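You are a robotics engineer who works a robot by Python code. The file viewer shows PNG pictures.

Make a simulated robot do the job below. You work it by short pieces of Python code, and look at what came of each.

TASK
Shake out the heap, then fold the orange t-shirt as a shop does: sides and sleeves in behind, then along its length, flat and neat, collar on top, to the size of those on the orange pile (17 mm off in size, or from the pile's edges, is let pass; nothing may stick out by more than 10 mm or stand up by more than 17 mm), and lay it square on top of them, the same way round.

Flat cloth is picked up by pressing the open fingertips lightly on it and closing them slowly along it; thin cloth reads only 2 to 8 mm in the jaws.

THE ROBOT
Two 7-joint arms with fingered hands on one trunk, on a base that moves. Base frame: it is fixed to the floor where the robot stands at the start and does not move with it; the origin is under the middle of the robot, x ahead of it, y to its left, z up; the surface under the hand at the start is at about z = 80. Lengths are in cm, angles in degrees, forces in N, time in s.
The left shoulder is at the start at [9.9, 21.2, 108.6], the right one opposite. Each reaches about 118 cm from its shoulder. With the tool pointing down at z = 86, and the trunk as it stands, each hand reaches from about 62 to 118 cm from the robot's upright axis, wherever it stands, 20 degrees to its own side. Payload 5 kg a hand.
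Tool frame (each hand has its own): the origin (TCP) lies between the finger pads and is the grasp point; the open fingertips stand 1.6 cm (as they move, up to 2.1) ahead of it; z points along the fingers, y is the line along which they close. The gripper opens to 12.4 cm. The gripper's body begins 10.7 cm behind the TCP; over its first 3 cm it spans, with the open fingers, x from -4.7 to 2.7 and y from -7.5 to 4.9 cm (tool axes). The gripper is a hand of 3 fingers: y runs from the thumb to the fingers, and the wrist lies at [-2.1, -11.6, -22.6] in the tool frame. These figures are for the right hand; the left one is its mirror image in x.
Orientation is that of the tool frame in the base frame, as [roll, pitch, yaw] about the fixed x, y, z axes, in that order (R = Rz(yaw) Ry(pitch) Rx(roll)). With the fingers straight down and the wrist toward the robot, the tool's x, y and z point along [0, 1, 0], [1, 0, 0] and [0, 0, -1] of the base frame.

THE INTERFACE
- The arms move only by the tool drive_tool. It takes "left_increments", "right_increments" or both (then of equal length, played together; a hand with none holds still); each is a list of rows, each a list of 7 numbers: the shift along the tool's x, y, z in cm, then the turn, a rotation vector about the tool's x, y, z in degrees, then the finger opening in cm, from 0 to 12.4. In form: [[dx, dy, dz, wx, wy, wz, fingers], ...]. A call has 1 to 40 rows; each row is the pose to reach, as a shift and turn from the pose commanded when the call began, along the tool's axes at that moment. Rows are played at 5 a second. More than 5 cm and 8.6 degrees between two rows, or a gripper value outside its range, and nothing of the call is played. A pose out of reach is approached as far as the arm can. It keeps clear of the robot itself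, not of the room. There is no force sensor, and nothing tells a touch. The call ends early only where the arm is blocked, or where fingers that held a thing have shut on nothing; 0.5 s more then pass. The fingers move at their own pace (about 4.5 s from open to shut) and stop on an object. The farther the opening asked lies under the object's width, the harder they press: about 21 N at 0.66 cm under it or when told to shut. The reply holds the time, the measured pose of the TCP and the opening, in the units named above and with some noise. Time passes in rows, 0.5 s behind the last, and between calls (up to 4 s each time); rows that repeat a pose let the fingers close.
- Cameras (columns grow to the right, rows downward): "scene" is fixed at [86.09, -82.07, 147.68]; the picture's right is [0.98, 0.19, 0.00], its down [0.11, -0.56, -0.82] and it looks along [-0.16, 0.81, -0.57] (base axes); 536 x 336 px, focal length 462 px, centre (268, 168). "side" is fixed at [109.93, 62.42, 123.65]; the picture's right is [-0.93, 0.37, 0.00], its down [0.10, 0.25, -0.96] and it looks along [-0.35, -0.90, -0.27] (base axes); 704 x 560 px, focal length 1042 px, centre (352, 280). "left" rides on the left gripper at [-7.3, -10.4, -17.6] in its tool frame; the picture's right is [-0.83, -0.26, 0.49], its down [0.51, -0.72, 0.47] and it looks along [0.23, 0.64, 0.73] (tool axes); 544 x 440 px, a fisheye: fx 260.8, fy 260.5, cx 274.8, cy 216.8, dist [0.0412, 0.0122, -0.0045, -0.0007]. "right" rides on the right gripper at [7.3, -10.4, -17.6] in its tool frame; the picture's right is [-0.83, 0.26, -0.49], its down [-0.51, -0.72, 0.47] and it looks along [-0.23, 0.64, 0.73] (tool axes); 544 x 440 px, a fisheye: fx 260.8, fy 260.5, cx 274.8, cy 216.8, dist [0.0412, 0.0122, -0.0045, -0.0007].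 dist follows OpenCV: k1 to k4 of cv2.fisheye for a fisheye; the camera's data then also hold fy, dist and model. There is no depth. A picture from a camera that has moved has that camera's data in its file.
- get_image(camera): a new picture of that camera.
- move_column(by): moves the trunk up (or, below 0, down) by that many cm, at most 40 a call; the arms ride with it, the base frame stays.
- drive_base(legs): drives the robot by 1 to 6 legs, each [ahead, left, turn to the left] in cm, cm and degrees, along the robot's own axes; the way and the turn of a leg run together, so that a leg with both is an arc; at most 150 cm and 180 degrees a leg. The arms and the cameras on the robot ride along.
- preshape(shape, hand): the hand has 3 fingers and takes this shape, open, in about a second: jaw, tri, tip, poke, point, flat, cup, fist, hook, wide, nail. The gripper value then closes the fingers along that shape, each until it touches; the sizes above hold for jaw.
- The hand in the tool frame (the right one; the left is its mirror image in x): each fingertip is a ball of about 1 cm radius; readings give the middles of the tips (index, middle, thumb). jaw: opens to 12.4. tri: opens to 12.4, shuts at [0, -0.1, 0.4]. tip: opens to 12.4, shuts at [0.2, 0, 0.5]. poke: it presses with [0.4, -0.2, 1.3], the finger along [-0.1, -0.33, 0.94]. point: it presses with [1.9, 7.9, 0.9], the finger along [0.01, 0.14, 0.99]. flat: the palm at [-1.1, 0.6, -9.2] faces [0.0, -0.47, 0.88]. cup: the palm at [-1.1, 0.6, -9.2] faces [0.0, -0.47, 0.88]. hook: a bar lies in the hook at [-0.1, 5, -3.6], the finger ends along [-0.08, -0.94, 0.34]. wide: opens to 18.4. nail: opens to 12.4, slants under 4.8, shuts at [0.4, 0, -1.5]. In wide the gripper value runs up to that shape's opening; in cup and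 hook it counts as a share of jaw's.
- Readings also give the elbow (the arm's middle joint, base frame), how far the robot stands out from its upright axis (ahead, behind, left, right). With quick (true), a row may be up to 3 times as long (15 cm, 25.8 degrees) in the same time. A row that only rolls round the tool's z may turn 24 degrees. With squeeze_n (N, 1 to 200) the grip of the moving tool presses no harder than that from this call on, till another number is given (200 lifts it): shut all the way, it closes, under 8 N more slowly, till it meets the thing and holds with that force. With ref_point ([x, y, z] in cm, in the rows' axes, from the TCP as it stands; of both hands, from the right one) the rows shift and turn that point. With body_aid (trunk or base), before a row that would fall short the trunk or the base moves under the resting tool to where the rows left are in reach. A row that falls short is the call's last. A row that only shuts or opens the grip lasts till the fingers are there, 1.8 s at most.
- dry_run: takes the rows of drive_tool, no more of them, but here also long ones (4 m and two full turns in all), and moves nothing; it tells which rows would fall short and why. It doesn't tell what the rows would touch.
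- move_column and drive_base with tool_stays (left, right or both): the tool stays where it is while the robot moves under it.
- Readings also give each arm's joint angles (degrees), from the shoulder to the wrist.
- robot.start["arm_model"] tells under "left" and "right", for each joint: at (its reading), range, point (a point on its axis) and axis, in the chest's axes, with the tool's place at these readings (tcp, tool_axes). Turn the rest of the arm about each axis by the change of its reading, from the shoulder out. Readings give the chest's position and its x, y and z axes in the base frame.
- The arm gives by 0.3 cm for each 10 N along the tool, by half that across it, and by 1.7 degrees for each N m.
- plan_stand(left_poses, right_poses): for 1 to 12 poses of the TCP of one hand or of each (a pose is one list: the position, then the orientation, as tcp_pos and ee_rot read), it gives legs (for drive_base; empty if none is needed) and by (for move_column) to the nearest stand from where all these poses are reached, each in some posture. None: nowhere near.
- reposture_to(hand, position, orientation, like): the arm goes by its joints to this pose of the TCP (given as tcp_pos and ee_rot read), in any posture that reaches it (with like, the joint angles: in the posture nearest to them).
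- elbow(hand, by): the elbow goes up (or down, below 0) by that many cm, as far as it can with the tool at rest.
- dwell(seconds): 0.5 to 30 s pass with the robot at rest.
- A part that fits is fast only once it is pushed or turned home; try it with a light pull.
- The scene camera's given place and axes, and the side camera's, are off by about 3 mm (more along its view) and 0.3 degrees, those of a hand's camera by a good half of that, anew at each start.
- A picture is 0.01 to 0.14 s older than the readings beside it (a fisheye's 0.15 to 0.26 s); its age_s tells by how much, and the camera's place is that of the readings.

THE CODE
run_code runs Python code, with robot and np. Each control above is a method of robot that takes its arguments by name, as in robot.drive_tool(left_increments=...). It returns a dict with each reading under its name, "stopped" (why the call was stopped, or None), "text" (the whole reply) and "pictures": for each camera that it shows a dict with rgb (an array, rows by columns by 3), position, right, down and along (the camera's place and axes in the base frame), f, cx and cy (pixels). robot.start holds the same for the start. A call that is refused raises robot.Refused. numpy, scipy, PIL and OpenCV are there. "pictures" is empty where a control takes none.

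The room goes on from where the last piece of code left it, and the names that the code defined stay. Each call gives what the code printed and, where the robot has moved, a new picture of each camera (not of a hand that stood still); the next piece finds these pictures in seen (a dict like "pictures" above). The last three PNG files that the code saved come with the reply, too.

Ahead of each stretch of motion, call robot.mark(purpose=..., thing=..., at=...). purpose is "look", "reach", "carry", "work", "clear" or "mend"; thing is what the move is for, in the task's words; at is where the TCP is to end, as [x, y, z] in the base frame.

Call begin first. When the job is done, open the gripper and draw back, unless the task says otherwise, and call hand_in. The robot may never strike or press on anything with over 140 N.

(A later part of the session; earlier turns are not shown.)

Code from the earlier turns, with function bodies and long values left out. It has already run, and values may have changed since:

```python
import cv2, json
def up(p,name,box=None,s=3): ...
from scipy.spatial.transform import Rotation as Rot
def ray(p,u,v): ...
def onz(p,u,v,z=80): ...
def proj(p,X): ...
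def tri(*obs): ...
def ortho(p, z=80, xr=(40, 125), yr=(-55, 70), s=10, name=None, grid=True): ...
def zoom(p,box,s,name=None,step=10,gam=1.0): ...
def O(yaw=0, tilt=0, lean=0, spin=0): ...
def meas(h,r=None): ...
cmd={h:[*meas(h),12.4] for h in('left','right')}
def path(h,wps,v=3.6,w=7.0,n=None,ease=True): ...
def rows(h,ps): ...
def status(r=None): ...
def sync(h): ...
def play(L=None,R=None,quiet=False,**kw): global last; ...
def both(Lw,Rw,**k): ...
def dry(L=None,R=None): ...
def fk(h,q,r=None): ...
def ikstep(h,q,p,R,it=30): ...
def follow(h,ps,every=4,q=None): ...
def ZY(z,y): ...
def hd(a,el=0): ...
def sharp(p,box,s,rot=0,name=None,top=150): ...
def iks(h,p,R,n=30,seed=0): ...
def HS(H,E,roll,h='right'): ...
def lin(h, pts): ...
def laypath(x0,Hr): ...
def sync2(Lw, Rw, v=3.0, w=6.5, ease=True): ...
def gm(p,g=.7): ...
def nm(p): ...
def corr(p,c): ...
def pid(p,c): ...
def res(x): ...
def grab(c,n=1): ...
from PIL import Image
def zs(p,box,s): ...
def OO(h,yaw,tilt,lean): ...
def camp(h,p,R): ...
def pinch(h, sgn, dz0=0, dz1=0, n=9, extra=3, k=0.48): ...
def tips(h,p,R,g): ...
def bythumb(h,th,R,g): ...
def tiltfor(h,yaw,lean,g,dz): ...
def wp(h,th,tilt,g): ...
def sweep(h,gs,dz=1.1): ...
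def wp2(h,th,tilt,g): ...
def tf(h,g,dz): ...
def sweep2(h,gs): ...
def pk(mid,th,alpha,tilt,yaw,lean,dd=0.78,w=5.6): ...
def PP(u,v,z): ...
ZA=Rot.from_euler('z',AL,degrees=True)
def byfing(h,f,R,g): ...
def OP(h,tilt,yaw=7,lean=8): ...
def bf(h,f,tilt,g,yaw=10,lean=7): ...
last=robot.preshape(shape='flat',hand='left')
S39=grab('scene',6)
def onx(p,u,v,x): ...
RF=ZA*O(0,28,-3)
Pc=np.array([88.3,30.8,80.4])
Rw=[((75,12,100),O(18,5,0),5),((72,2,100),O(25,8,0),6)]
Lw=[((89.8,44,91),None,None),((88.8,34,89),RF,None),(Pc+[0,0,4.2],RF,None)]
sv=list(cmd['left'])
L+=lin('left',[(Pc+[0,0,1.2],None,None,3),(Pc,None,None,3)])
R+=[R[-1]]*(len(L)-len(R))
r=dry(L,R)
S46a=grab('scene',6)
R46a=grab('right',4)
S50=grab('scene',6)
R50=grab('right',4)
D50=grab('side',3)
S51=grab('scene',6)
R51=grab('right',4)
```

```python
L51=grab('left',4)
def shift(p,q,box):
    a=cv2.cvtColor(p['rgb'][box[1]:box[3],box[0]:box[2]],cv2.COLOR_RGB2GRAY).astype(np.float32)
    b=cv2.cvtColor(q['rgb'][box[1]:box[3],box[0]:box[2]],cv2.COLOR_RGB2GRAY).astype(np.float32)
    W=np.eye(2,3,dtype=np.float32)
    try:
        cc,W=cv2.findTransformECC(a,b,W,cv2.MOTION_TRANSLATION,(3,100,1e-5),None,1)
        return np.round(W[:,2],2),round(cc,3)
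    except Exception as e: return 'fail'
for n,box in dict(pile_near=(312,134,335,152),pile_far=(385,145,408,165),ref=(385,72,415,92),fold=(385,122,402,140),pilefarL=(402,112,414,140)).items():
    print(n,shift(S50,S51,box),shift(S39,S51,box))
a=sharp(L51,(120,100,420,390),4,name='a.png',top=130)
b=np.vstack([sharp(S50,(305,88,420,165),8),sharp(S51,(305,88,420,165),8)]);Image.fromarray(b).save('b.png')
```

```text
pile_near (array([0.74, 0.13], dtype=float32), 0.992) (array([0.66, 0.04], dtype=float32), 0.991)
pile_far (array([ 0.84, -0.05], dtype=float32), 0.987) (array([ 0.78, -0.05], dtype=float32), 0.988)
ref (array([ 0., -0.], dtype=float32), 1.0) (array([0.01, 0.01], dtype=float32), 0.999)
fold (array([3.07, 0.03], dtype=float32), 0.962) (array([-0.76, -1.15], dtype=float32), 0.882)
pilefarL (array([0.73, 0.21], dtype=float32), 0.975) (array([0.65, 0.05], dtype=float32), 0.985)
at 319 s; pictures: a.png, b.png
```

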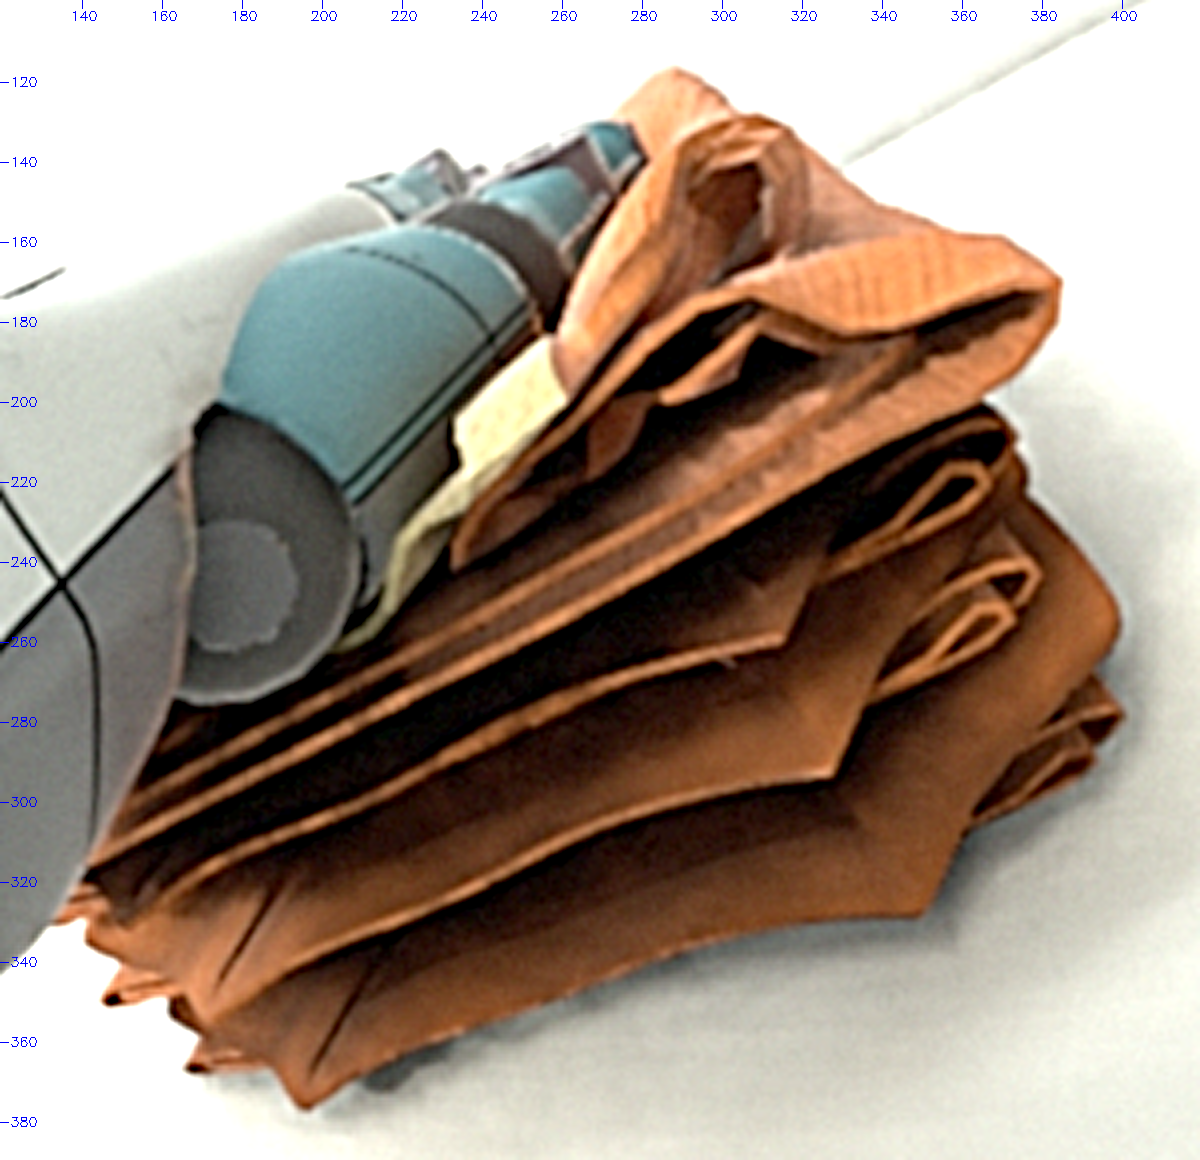

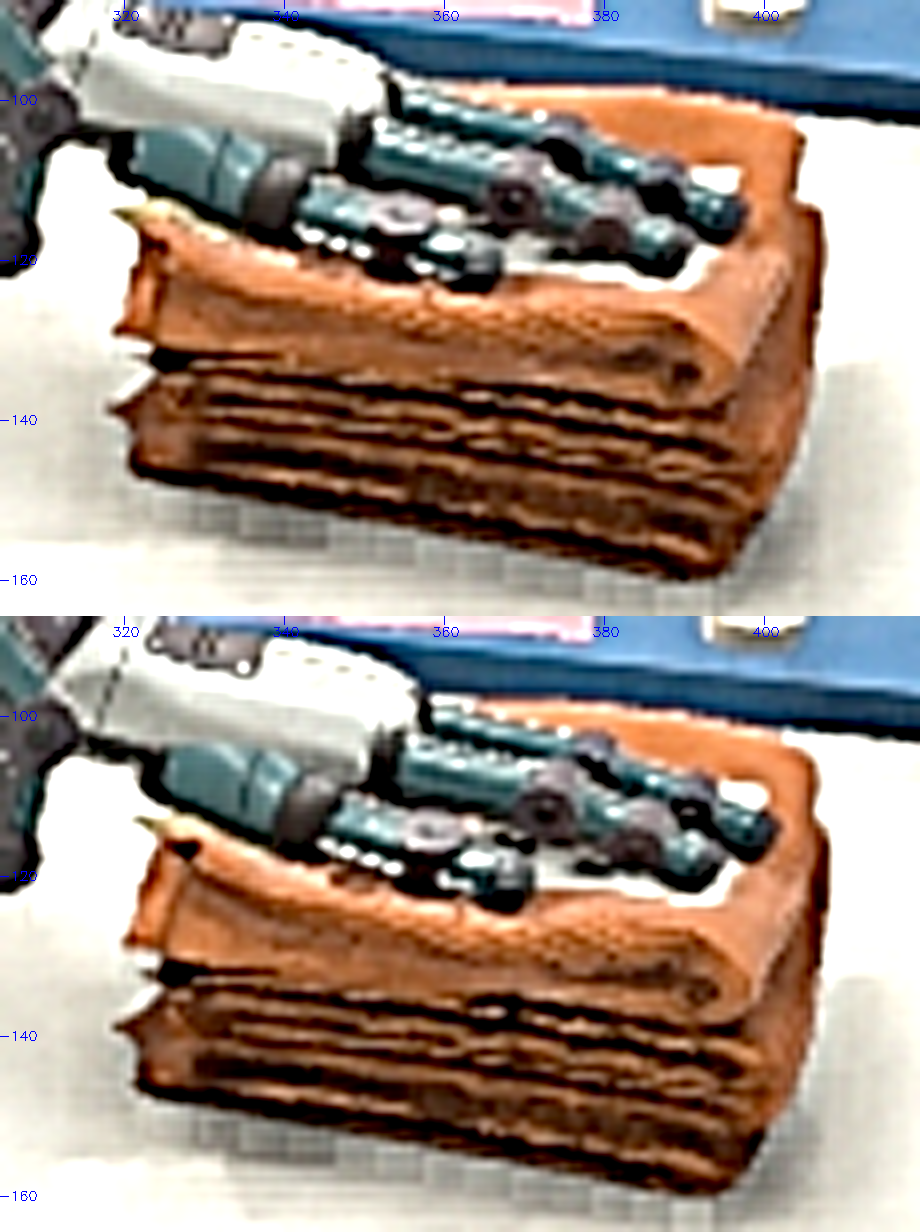

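```python
robot.mark(purpose='work',thing='orange t-shirt: press it flat',at=[89.2,31.1,79.9])
play(lin('left',[((89.2,31.1,79.9),None,None,2)]))
robot.mark(purpose='clear',thing='orange t-shirt',at=[86,36,92])
play(path('left',[((89.2,31.2,84.5),),((86,36,92),)],v=3))
S52=grab('scene',6);R52=grab('right',4);L52=grab('left',4)
a=sharp(S52,(305,85,425,170),8,name='a.png')
b=sharp(R52,(110,70,270,200),7,name='b.png')
c=sharp(L52,(140,170,440,440),4,name='c.png',top=130)
```

```text
TEXT ["left joints allow a turn about the tool's z of: [20.0, -140.0]"]
left [89.12 31.02 80.3 ] [151.6, 2.8, 82.0] gap 0.0 err [-0.08 -0.08  0.4 ] 0.4 J [86.2, 59.6, -55.2, 103.6, 28.5, -39.1, 51.3] elb [31.69, 60.9, 92.99]
right [ 71.94   1.97 100.  ] [172.0, 0.1, 115.0] gap 5.89 err [-0.06 -0.03  0.  ] 0.1 J [122.0, 36.8, -69.3, 118.4, 59.1, -81.3, 53.8] elb [50.21, -47.1, 107.0]
t 320.3 stopped None
TEXT ["left joints allow a turn about the tool's z of: [200.0, -140.0]"]
left [85.99 36.01 92.06] [151.9, 2.7, 82.0] gap 0.0 err [-0.01  0.01  0.06] 0.1 J [94.5, 68.3, -53.9, 108.7, 44.4, -43.1, 43.7] elb [28.42, 64.5, 99.7]
right [72.    2.   99.96] [172.1, 0.1, 115.0] gap 5.89 err [ 0.    0.   -0.04] 0.1 J [122.0, 36.8, -69.3, 118.4, 59.1, -81.3, 53.8] elb [50.21, -47.1, 107.0]
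t 322.1 stopped None
at 322 s; pictures: scene, left, side, a.png, b.png, c.png
```

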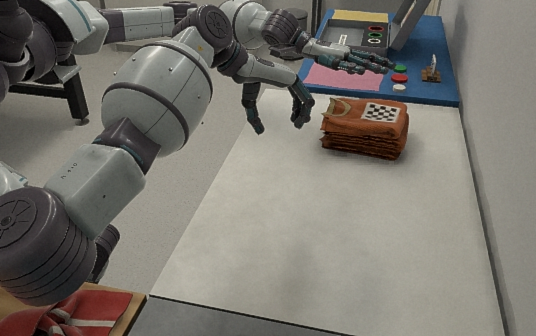

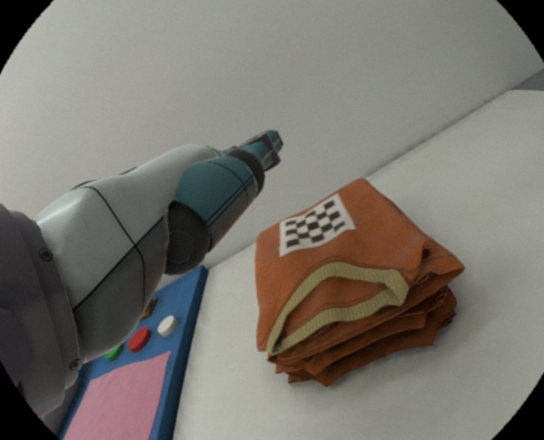

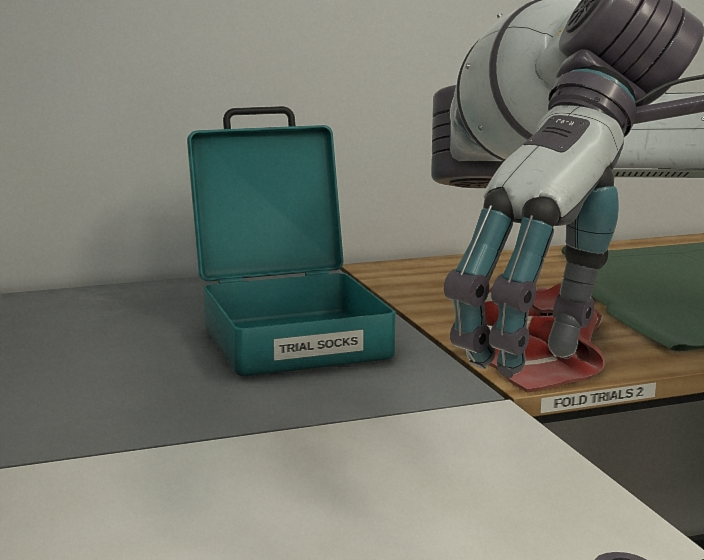

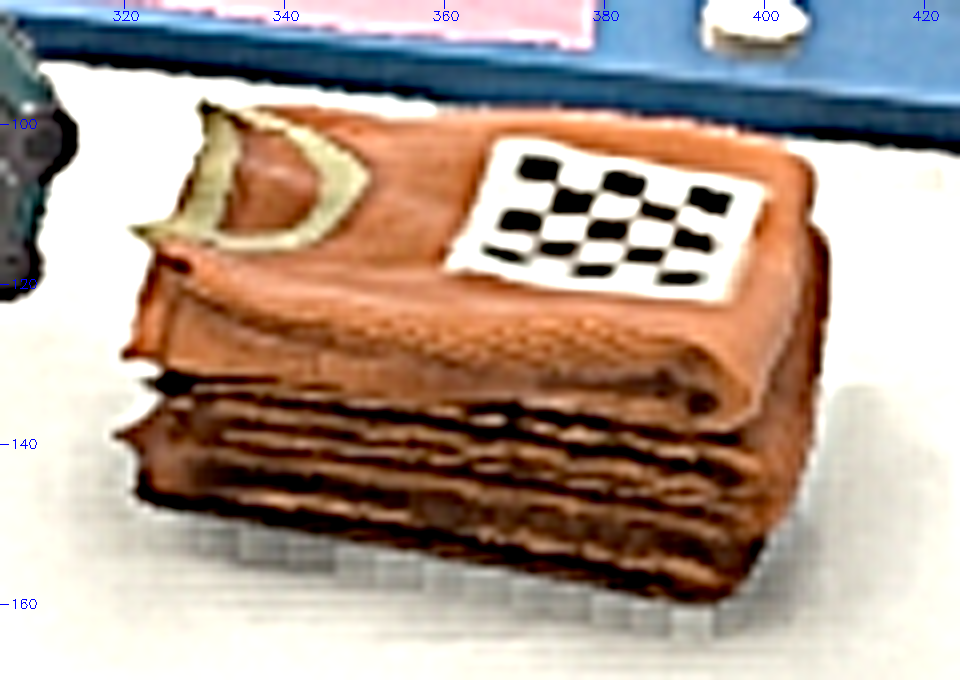

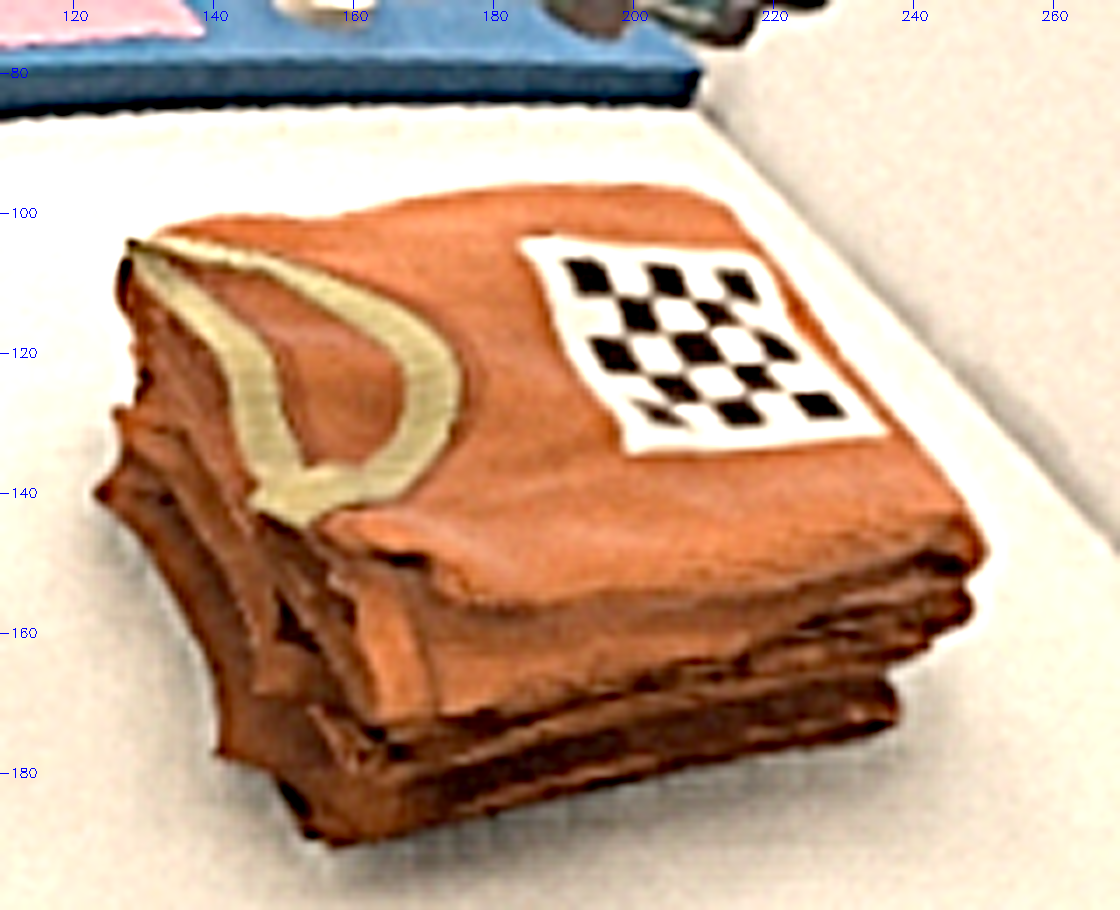

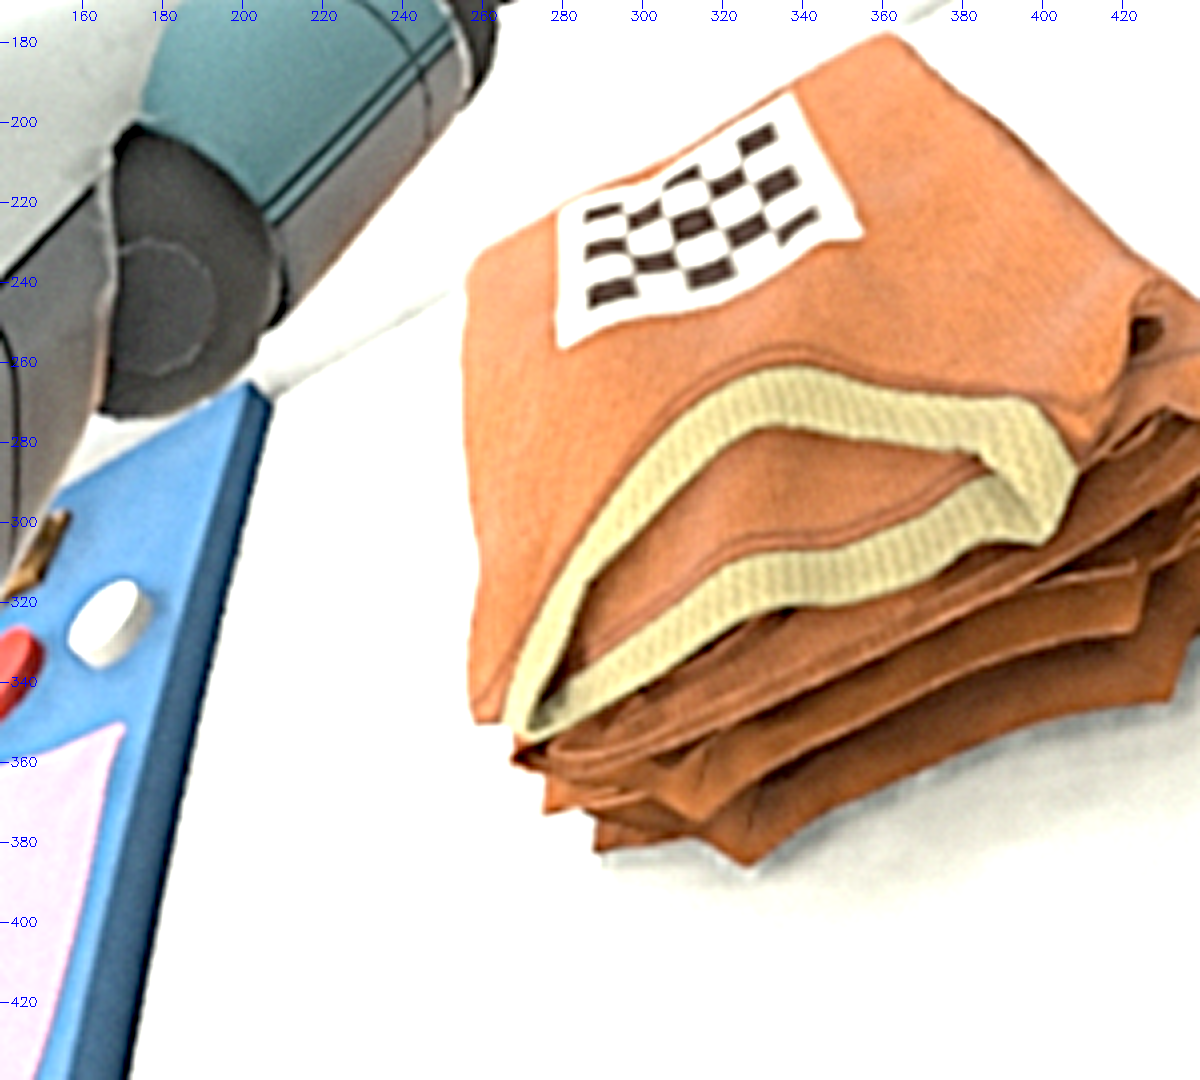

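```python
c=sharp(L52,(350,210,480,350),8,name='a.png',top=130)
c=sharp(L52,(240,300,350,400),10,name='b.png',top=130)
b=sharp(R52,(115,95,185,195),11,name='c.png')
```

```text
at 322 s; pictures: a.png, b.png, c.png
```

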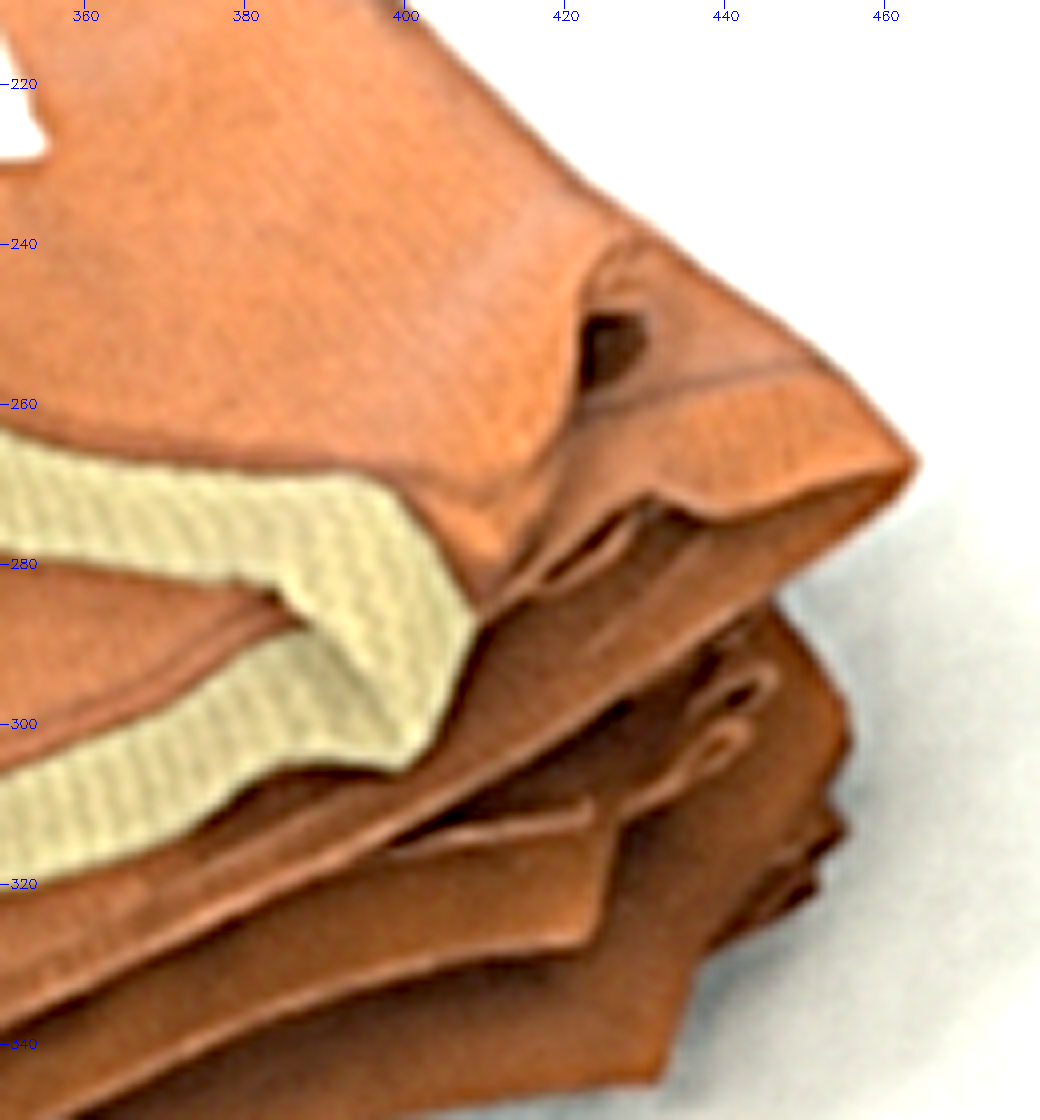

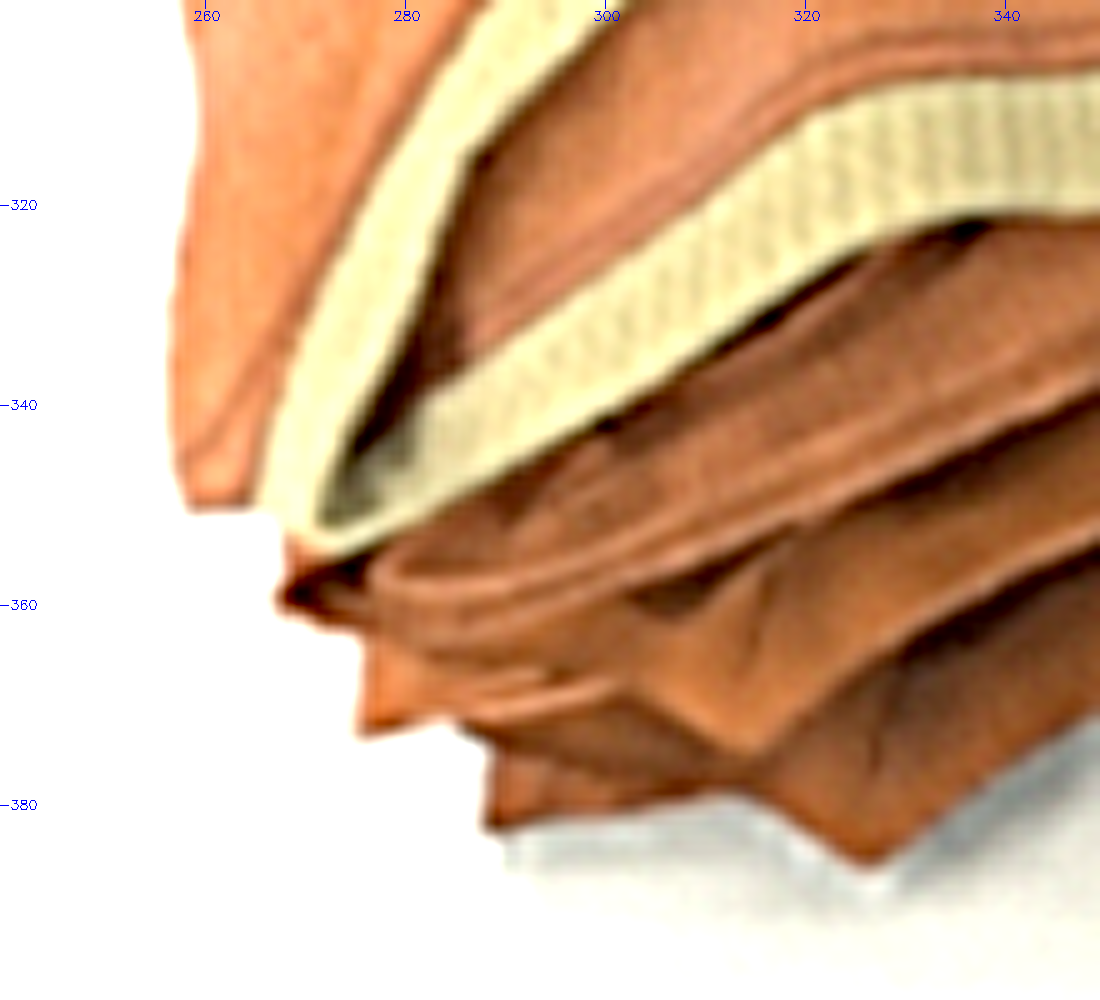

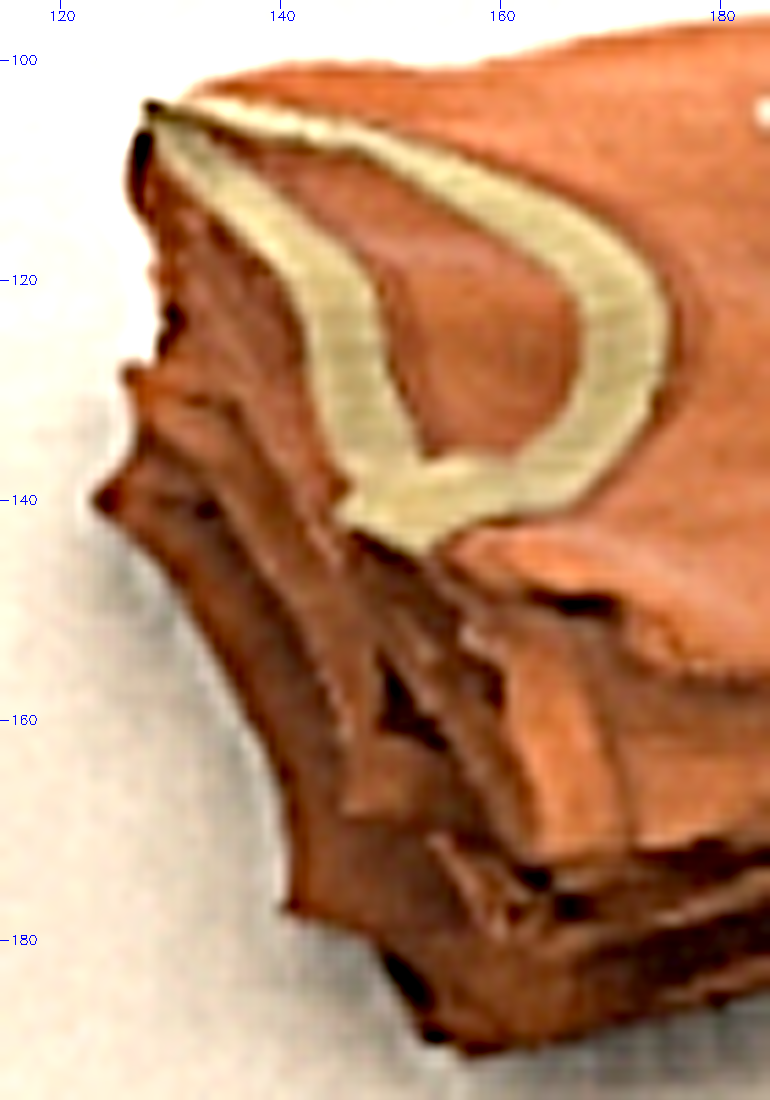

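```python
La=zs(L52,(350,210),8);Lb=zs(L52,(240,300),10);Rc=zs(R52,(115,95),11);Sa=zs(S52,(305,85),8);L1=zs(L51,(120,100),4)
ax=ZA.apply([1,0,0]);ay=ZA.apply([0,1,0]);c0=np.array([91.4,30.9,0])
def pf(X): return np.round([(X-c0)@ax,(X-c0)@ay,X[2]],2)
pts={
'hemR':[La(918,462),Rc(532,860),Sa(122,357)],
'collarR':[La(405,768),Rc(335,515),Sa(132,230)],
'collarRbase':[La(478,615),Rc(425,552)],
'shoulderR':[La(622,238),Rc(640,625)],
'collarL':[Lb(330,555),Rc(147,105),Sa(203,101)],
'pile1 tipR':[La(662,1080),Rc(283,910),Sa(113,435)],
'pile1 tipL':[Lb(870,868),Rc(95,500)],
'pile2 tipR':[La(592,943),Rc(345,812)],
'pile2 tipL':[Lb(755,752),Rc(125,372)],
'hemL':[Lb(368,572),Rc(130,170)],
}
for k,o in pts.items():
    X,e=tri(*o);print(k,np.round(X,1),e,pf(X))
for z in(88,88.5,89,89.5): print(z,'shoulderL',pf(onz(*Lb(188,510),z)),'hemL',pf(onz(*Lb(368,572),z-1)))
print(L52['position'])
```

```text
hemR [79.6 23.2 87.1] [0.16, 0.22, 0.07] [-10.89  -8.96  87.13]
collarR [79.2 29.1 88.6] [0.04, 0.08, 0.12] [-11.89  -3.18  88.6 ]
collarRbase [80.  27.8 88.8] [0.06, 0.06] [-11.01  -4.41  88.77]
shoulderR [81.5 24.6 89.9] [0.23, 0.23] [-9.16 -7.36 89.89]
collarL [80.9 38.8 88.8] [0.12, 0.1, 0.12] [-11.36   6.67  88.84]
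pile1 tipR [79.2 27.7 81.5] [0.05, 0.07, 0.07] [-11.77  -4.54  81.46]
pile1 tipL [80.9 37.6 81.3] [0.01, 0.01] [-11.2    5.45  81.33]
pile2 tipR [79.9 27.7 83.4] [0.04, 0.04] [-11.09  -4.44  83.44]
pile2 tipL [80.8 37.5 84.2] [0.1, 0.1] [-11.3    5.31  84.25]
hemL [81.3 39.1 87.4] [0.25, 0.25] [-10.96   6.98  87.44]
88 shoulderL [-9.8  8.5 88. ] hemL [-10.27   7.36  87.  ]
88.5 shoulderL [-10.26   8.16  88.5 ] hemL [-10.69   7.08  87.5 ]
89 shoulderL [-10.72   7.81  89.  ] hemL [-11.11   6.79  88.  ]
89.5 shoulderL [-11.18   7.47  89.5 ] hemL [-11.52   6.5   88.5 ]
[ 67.65  31.73 103.09]
at 322 s; pictures: none, as the robot has not moved
```

```python
def PB(s,t,z): return c0+s*ax+t*ay+np.array([0,0,z])
RS=O(38,30,0)
fm=np.array([-0.35,3.93,0.48])
def bytips(X,R=RS): return np.array(X)-R.apply(fm)
Pst=bytips(PB(-11.15,-9.25,87.8));print(Pst)
dd=RS.apply([0,1,0]);dd[2]=0;dd/=np.linalg.norm(dd)
Rw=path('right',[(Pst-3*dd+[0,0,1.5],RS)])
RF2=Rot.from_euler('z',-13.5,degrees=True)*RF
Lw=path('left',[((84.5,34.5,84.5),RF2)])
r=dry(Lw,Rw);print(r['text'] if isinstance(r,dict) else r)
```

```text
[76.19 21.   86.25]
every row is in reach
left fingertips at the last pose, as now bent (base frame): [[92.4, 30.1, 92.4], [94.9, 32.4, 92.7], [85.9, 28.9, 93.1]]
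right fingertips at the last pose, as now bent (base frame): [[76.1, 22.1, 89.2], [77.6, 20.1, 89.2], [71.1, 17.1, 85.4]]
every row is in reach
left fingertips at the last pose, as now bent (base frame): [[92.4, 30.1, 92.4], [94.9, 32.4, 92.7], [85.9, 28.9, 93.1]]
right fingertips at the last pose, as now bent (base frame): [[76.1, 22.1, 89.2], [77.6, 20.1, 89.2], [71.1, 17.1, 85.4]]
at 322 s; pictures: scene, side
```

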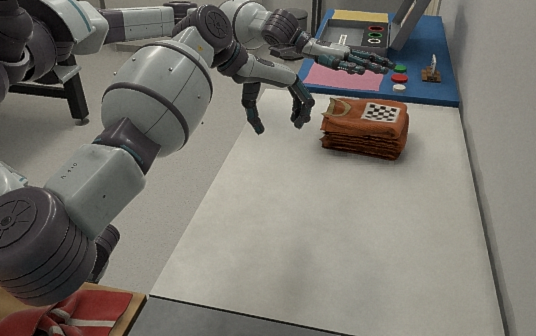

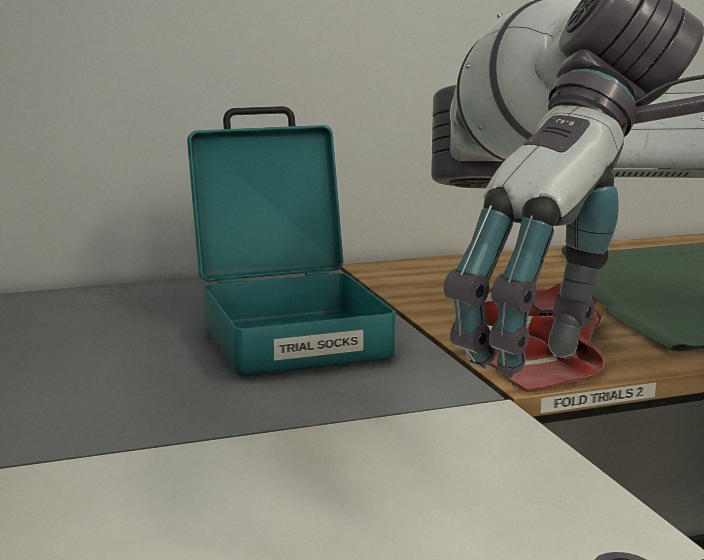

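```python
robot.mark(purpose='reach',thing='orange t-shirt: hem corner and chest',at=list(np.round(Pst-1.5*dd,1)))
L,R=both([((84.5,34.5,84.0),RF2)],[(Pst-5*dd+[0,0,3],RS),(Pst-1.5*dd,RS)],v=3)
play(L,R)
S53=grab('scene',6);R53=grab('right',4);L53=grab('left',4)
a=sharp(S53,(285,75,425,170),8,name='a.png')
b=sharp(R53,(130,60,430,300),4,name='b.png',top=130)
c=sharp(L53,(240,100,544,380),4,name='c.png',top=130)
```

```text
TEXT ["left joints allow a turn about the tool's z of: [0.0, -150.0]", "right joints allow a turn about the tool's z of: [80.0, -50.0]"]
left [84.47 34.45 84.12] [152.0, 2.6, 68.4] gap 0.0 err [-0.03 -0.05  0.12] 0.2 J [92.5, 70.2, -61.2, 105.0, 59.5, -26.2, 24.1] elb [26.83, 65.1, 99.41]
right [74.99 20.07 86.14] [150.2, 0.2, 127.8] gap 5.91 err [-0.02 -0.01 -0.11] 0.3 J [105.7, 24.5, -78.2, 112.9, 19.9, -56.8, 59.8] elb [52.31, -37.79, 93.52]
t 324.8 stopped None
at 325 s; pictures: scene, right, left, side, a.png, b.png, c.png
```

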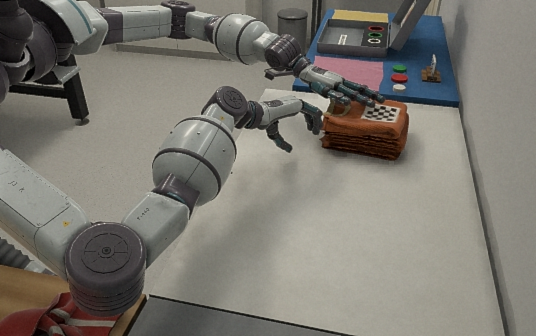

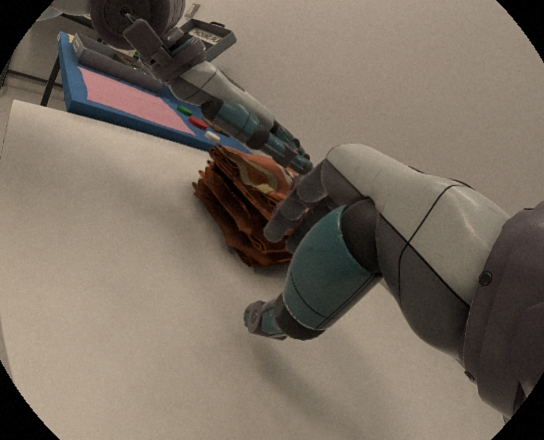

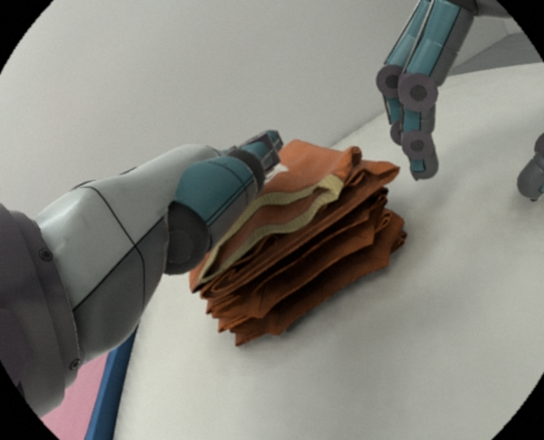

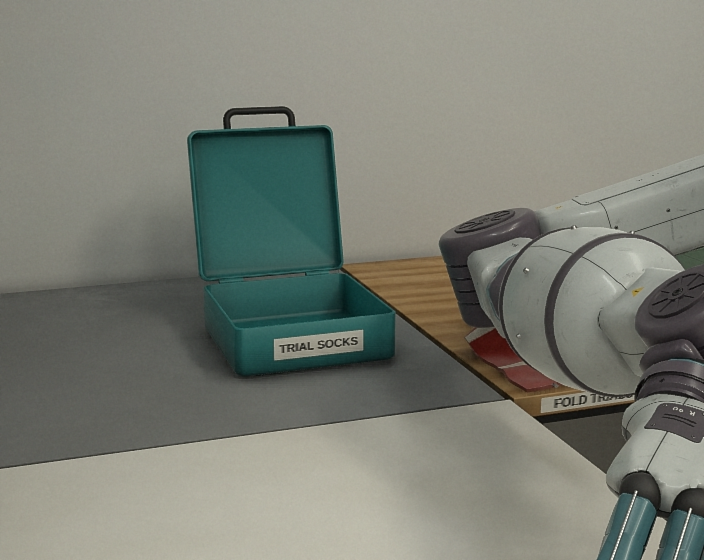

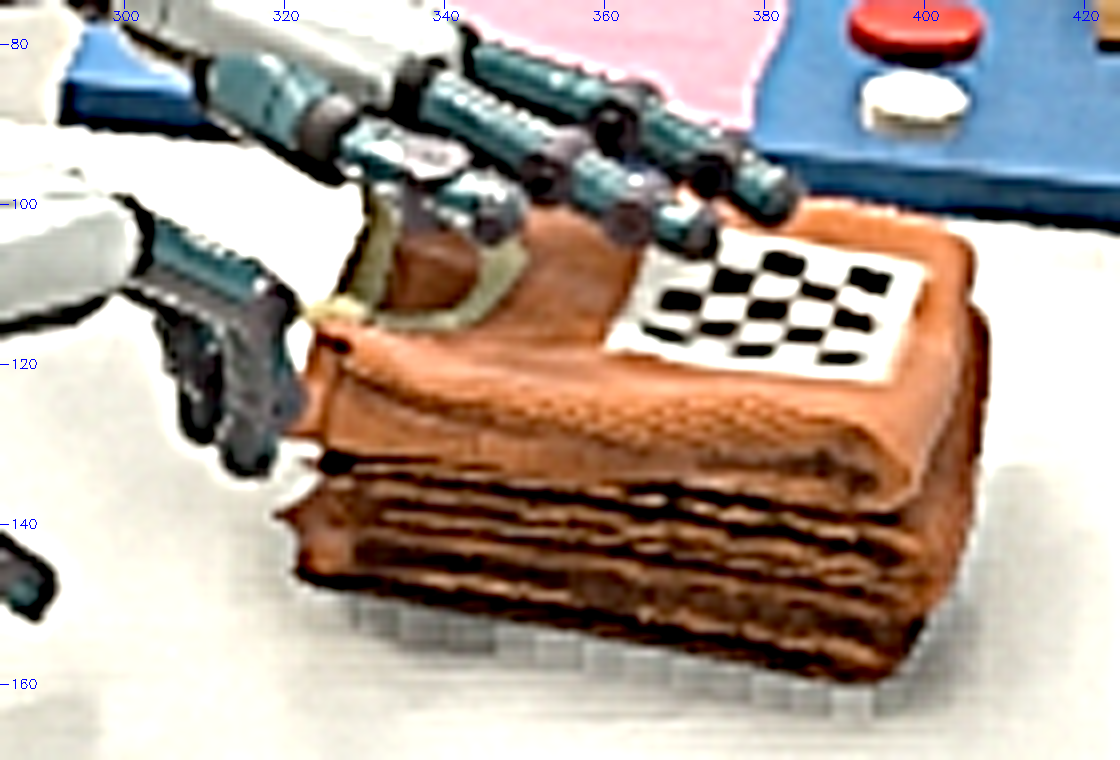

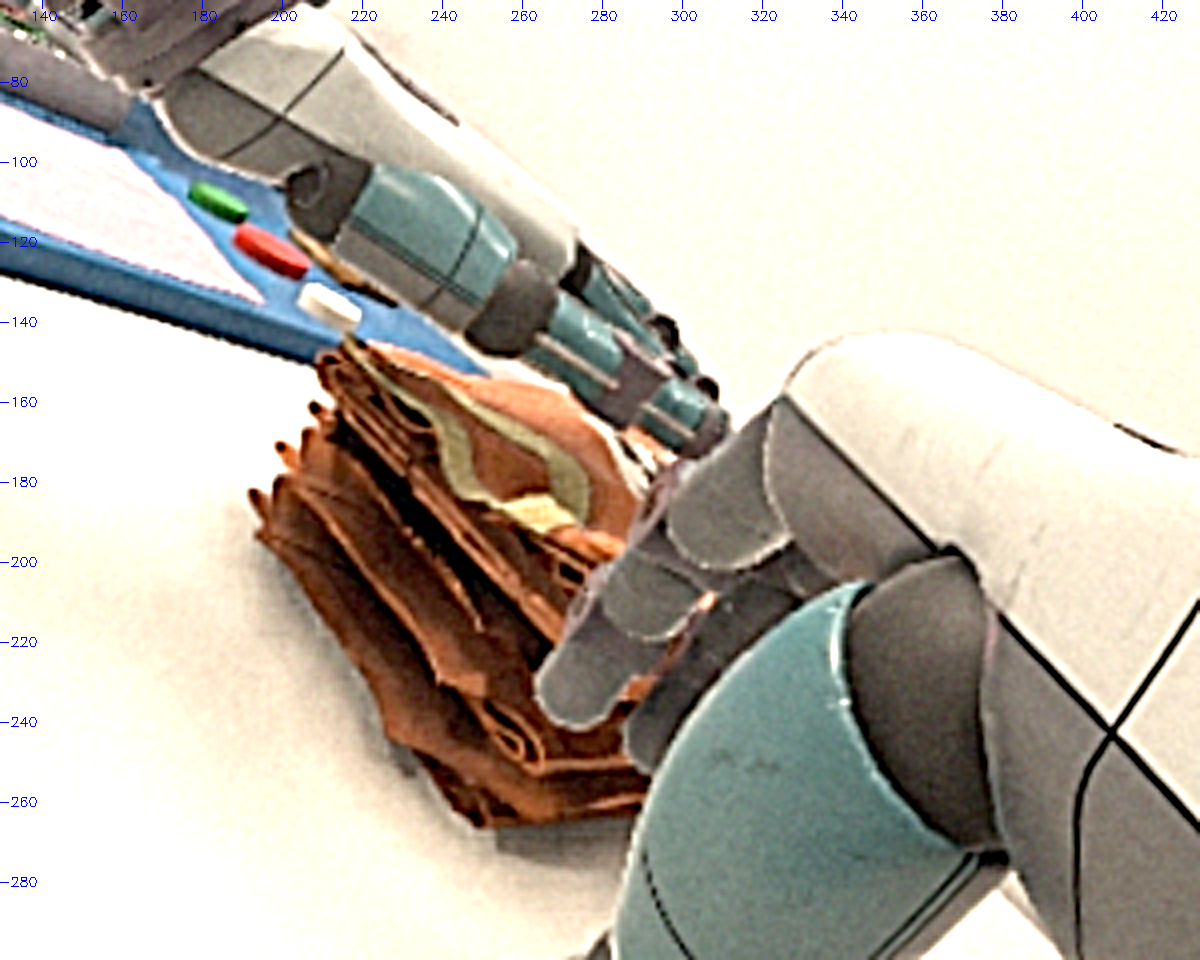

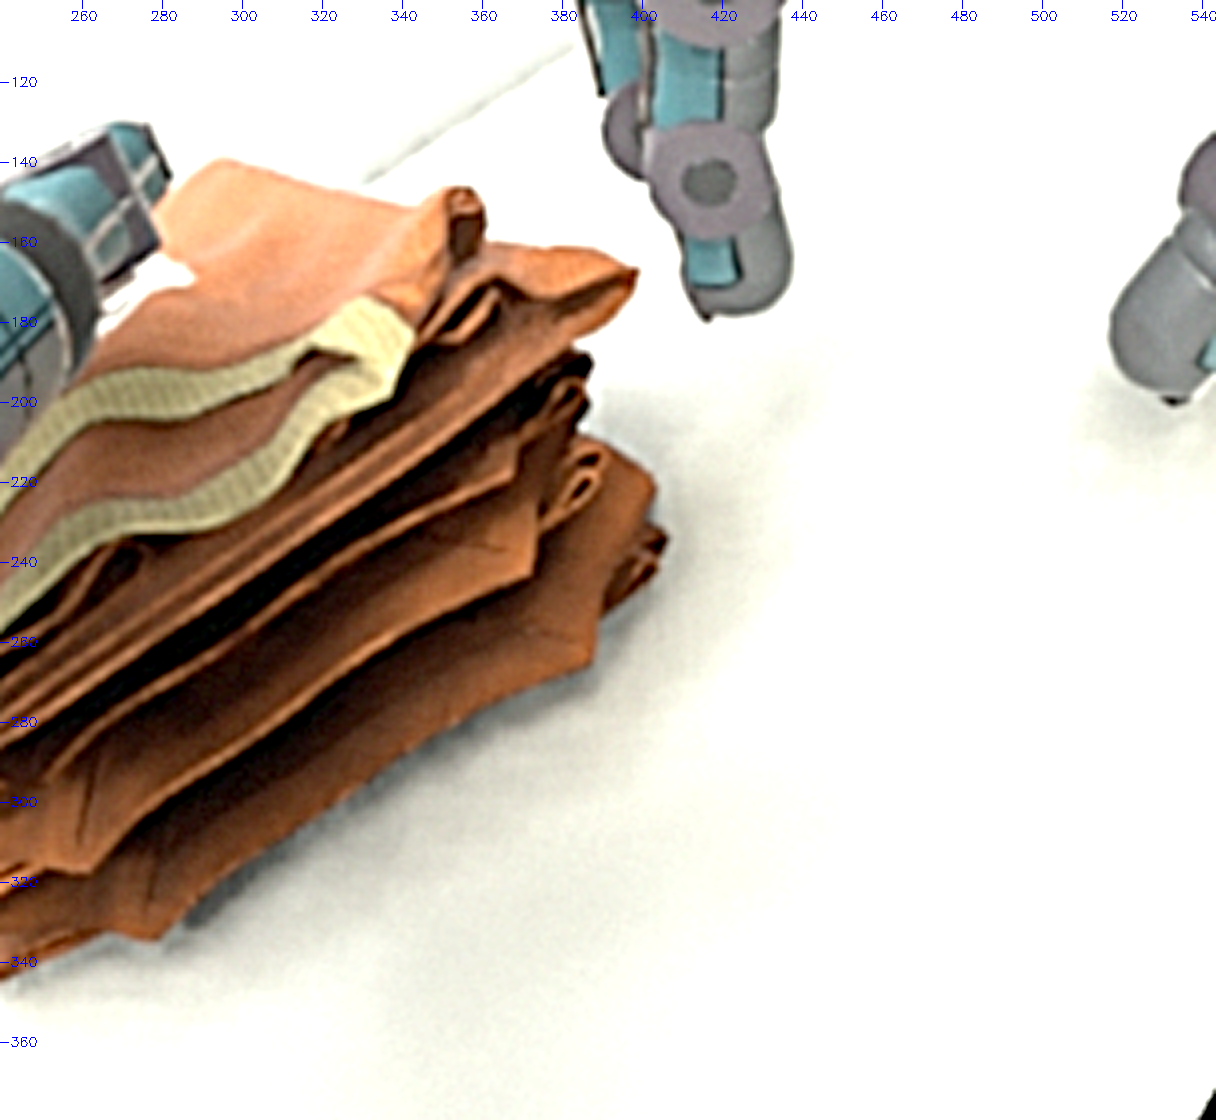

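```python
Lc=zs(L53,(240,100),4);Sa=zs(S53,(285,75),8);Rb=zs(R53,(130,60),4)
T=tips('right',last['right_tcp_pos'],RS,5.9);print([pf(t) for t in T])
for p,box,s in((L53,(240,100),4),(S53,(285,75),8),(R53,(130,60),4)):
    print(np.round((proj(p,T)-box+.5)*s))
X,e=tri(Lc(740,265),Sa(200,415),Rb(575,690));print('index',pf(X),e)
X,e=tri(Lc(638,272),La(918,462),L1(1058,285));print('hemR',pf(X),e)
X,e=tri(Lc(462,190),La(622,238),L1(745,120));print('shoulder top',pf(X),e)
X,e=tri(Lc(533,575),La(592,943),L1(835,778));print('pile2 tipR',pf(X),e)
X,e=tri(Lc(510,482),L1(785,640));print('pile3 tipR',pf(X),e)
X,e=tri(Lc(590,360),L1(1005,420));print('pile3 shoulderR',pf(X),e)
```

```text
[array([-13.11,  -9.47,  87.68]), array([-11.31, -11.23,  87.71]), array([-17.45, -14.95,  83.79])]
[[ 727.  248.]
 [ 721.  189.]
 [1154.  326.]]
[[211. 419.]
 [253. 453.]
 [ 35. 585.]]
[[ 591.  689.]
 [ 680.  740.]
 [ 524. 1025.]]
index [-13.52  -9.29  87.58] [0.05, 0.1, 0.08]
hemR [-10.92  -8.96  87.35] [0.18, 0.06, 0.13]
shoulder top [-9.   -7.33 89.87] [0.25, 0.14, 0.15]
pile2 tipR [-11.02  -4.56  83.45] [0.1, 0.12, 0.11]
pile3 tipR [-11.03  -4.97  85.44] [0.1, 0.1]
pile3 shoulderR [-9.54 -8.17 85.63] [0.12, 0.12]
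at 325 s; pictures: none, as the robot has not moved
```

```python
P1=bytips(PB(-10.75,-9.3,87.85));P2=bytips(PB(-10.0,-8.6,87.9))
robot.mark(purpose='work',thing='orange t-shirt: push the hem corner in',at=list(np.round(P2,1)))
play(None,lin('right',[(P1,None,None,2),(P2,None,None,3)]))
S54=grab('scene',6);R54=grab('right',4);L54=grab('left',4)
a=np.vstack([sharp(S53,(295,88,420,165),8),sharp(S54,(295,88,420,165),8)]);Image.fromarray(a).save('a.png')
c=np.vstack([sharp(L53,(190,110,450,270),4,top=130),sharp(L54,(190,110,450,270),4,top=130)]);Image.fromarray(c).save('c.png')
for n,box in dict(pile_near=(322,138,345,152),pile_far=(385,145,408,165),fold=(385,122,402,140),print_=(365,108,398,124)).items():
    print(n,shift(S53,S54,box))
```

```text
TEXT ["right joints allow a turn about the tool's z of: [120.0, -40.0]"]
left [84.46 34.48 84.01] [152.0, 2.6, 68.4] gap 0.0 err [-0.04 -0.02  0.01] 0.2 J [92.4, 70.2, -61.2, 105.0, 59.6, -26.1, 24.1] elb [26.83, 65.1, 99.41]
right [77.41 21.47 86.26] [150.2, 0.2, 127.8] gap 5.91 err [ 0.01 -0.05 -0.09] 0.3 J [106.2, 22.4, -77.8, 108.5, 21.0, -54.9, 58.3] elb [52.99, -36.11, 93.71]
t 326.2 stopped None
pile_near (array([-0.04,  0.01], dtype=float32), 0.995)
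pile_far (array([-0.01, -0.01], dtype=float32), 0.999)
fold (array([-0.01,  0.01], dtype=float32), 0.999)
print_ (array([ 0.  , -0.03], dtype=float32), 0.999)
at 326 s; pictures: scene, right, side, a.png, c.png
```

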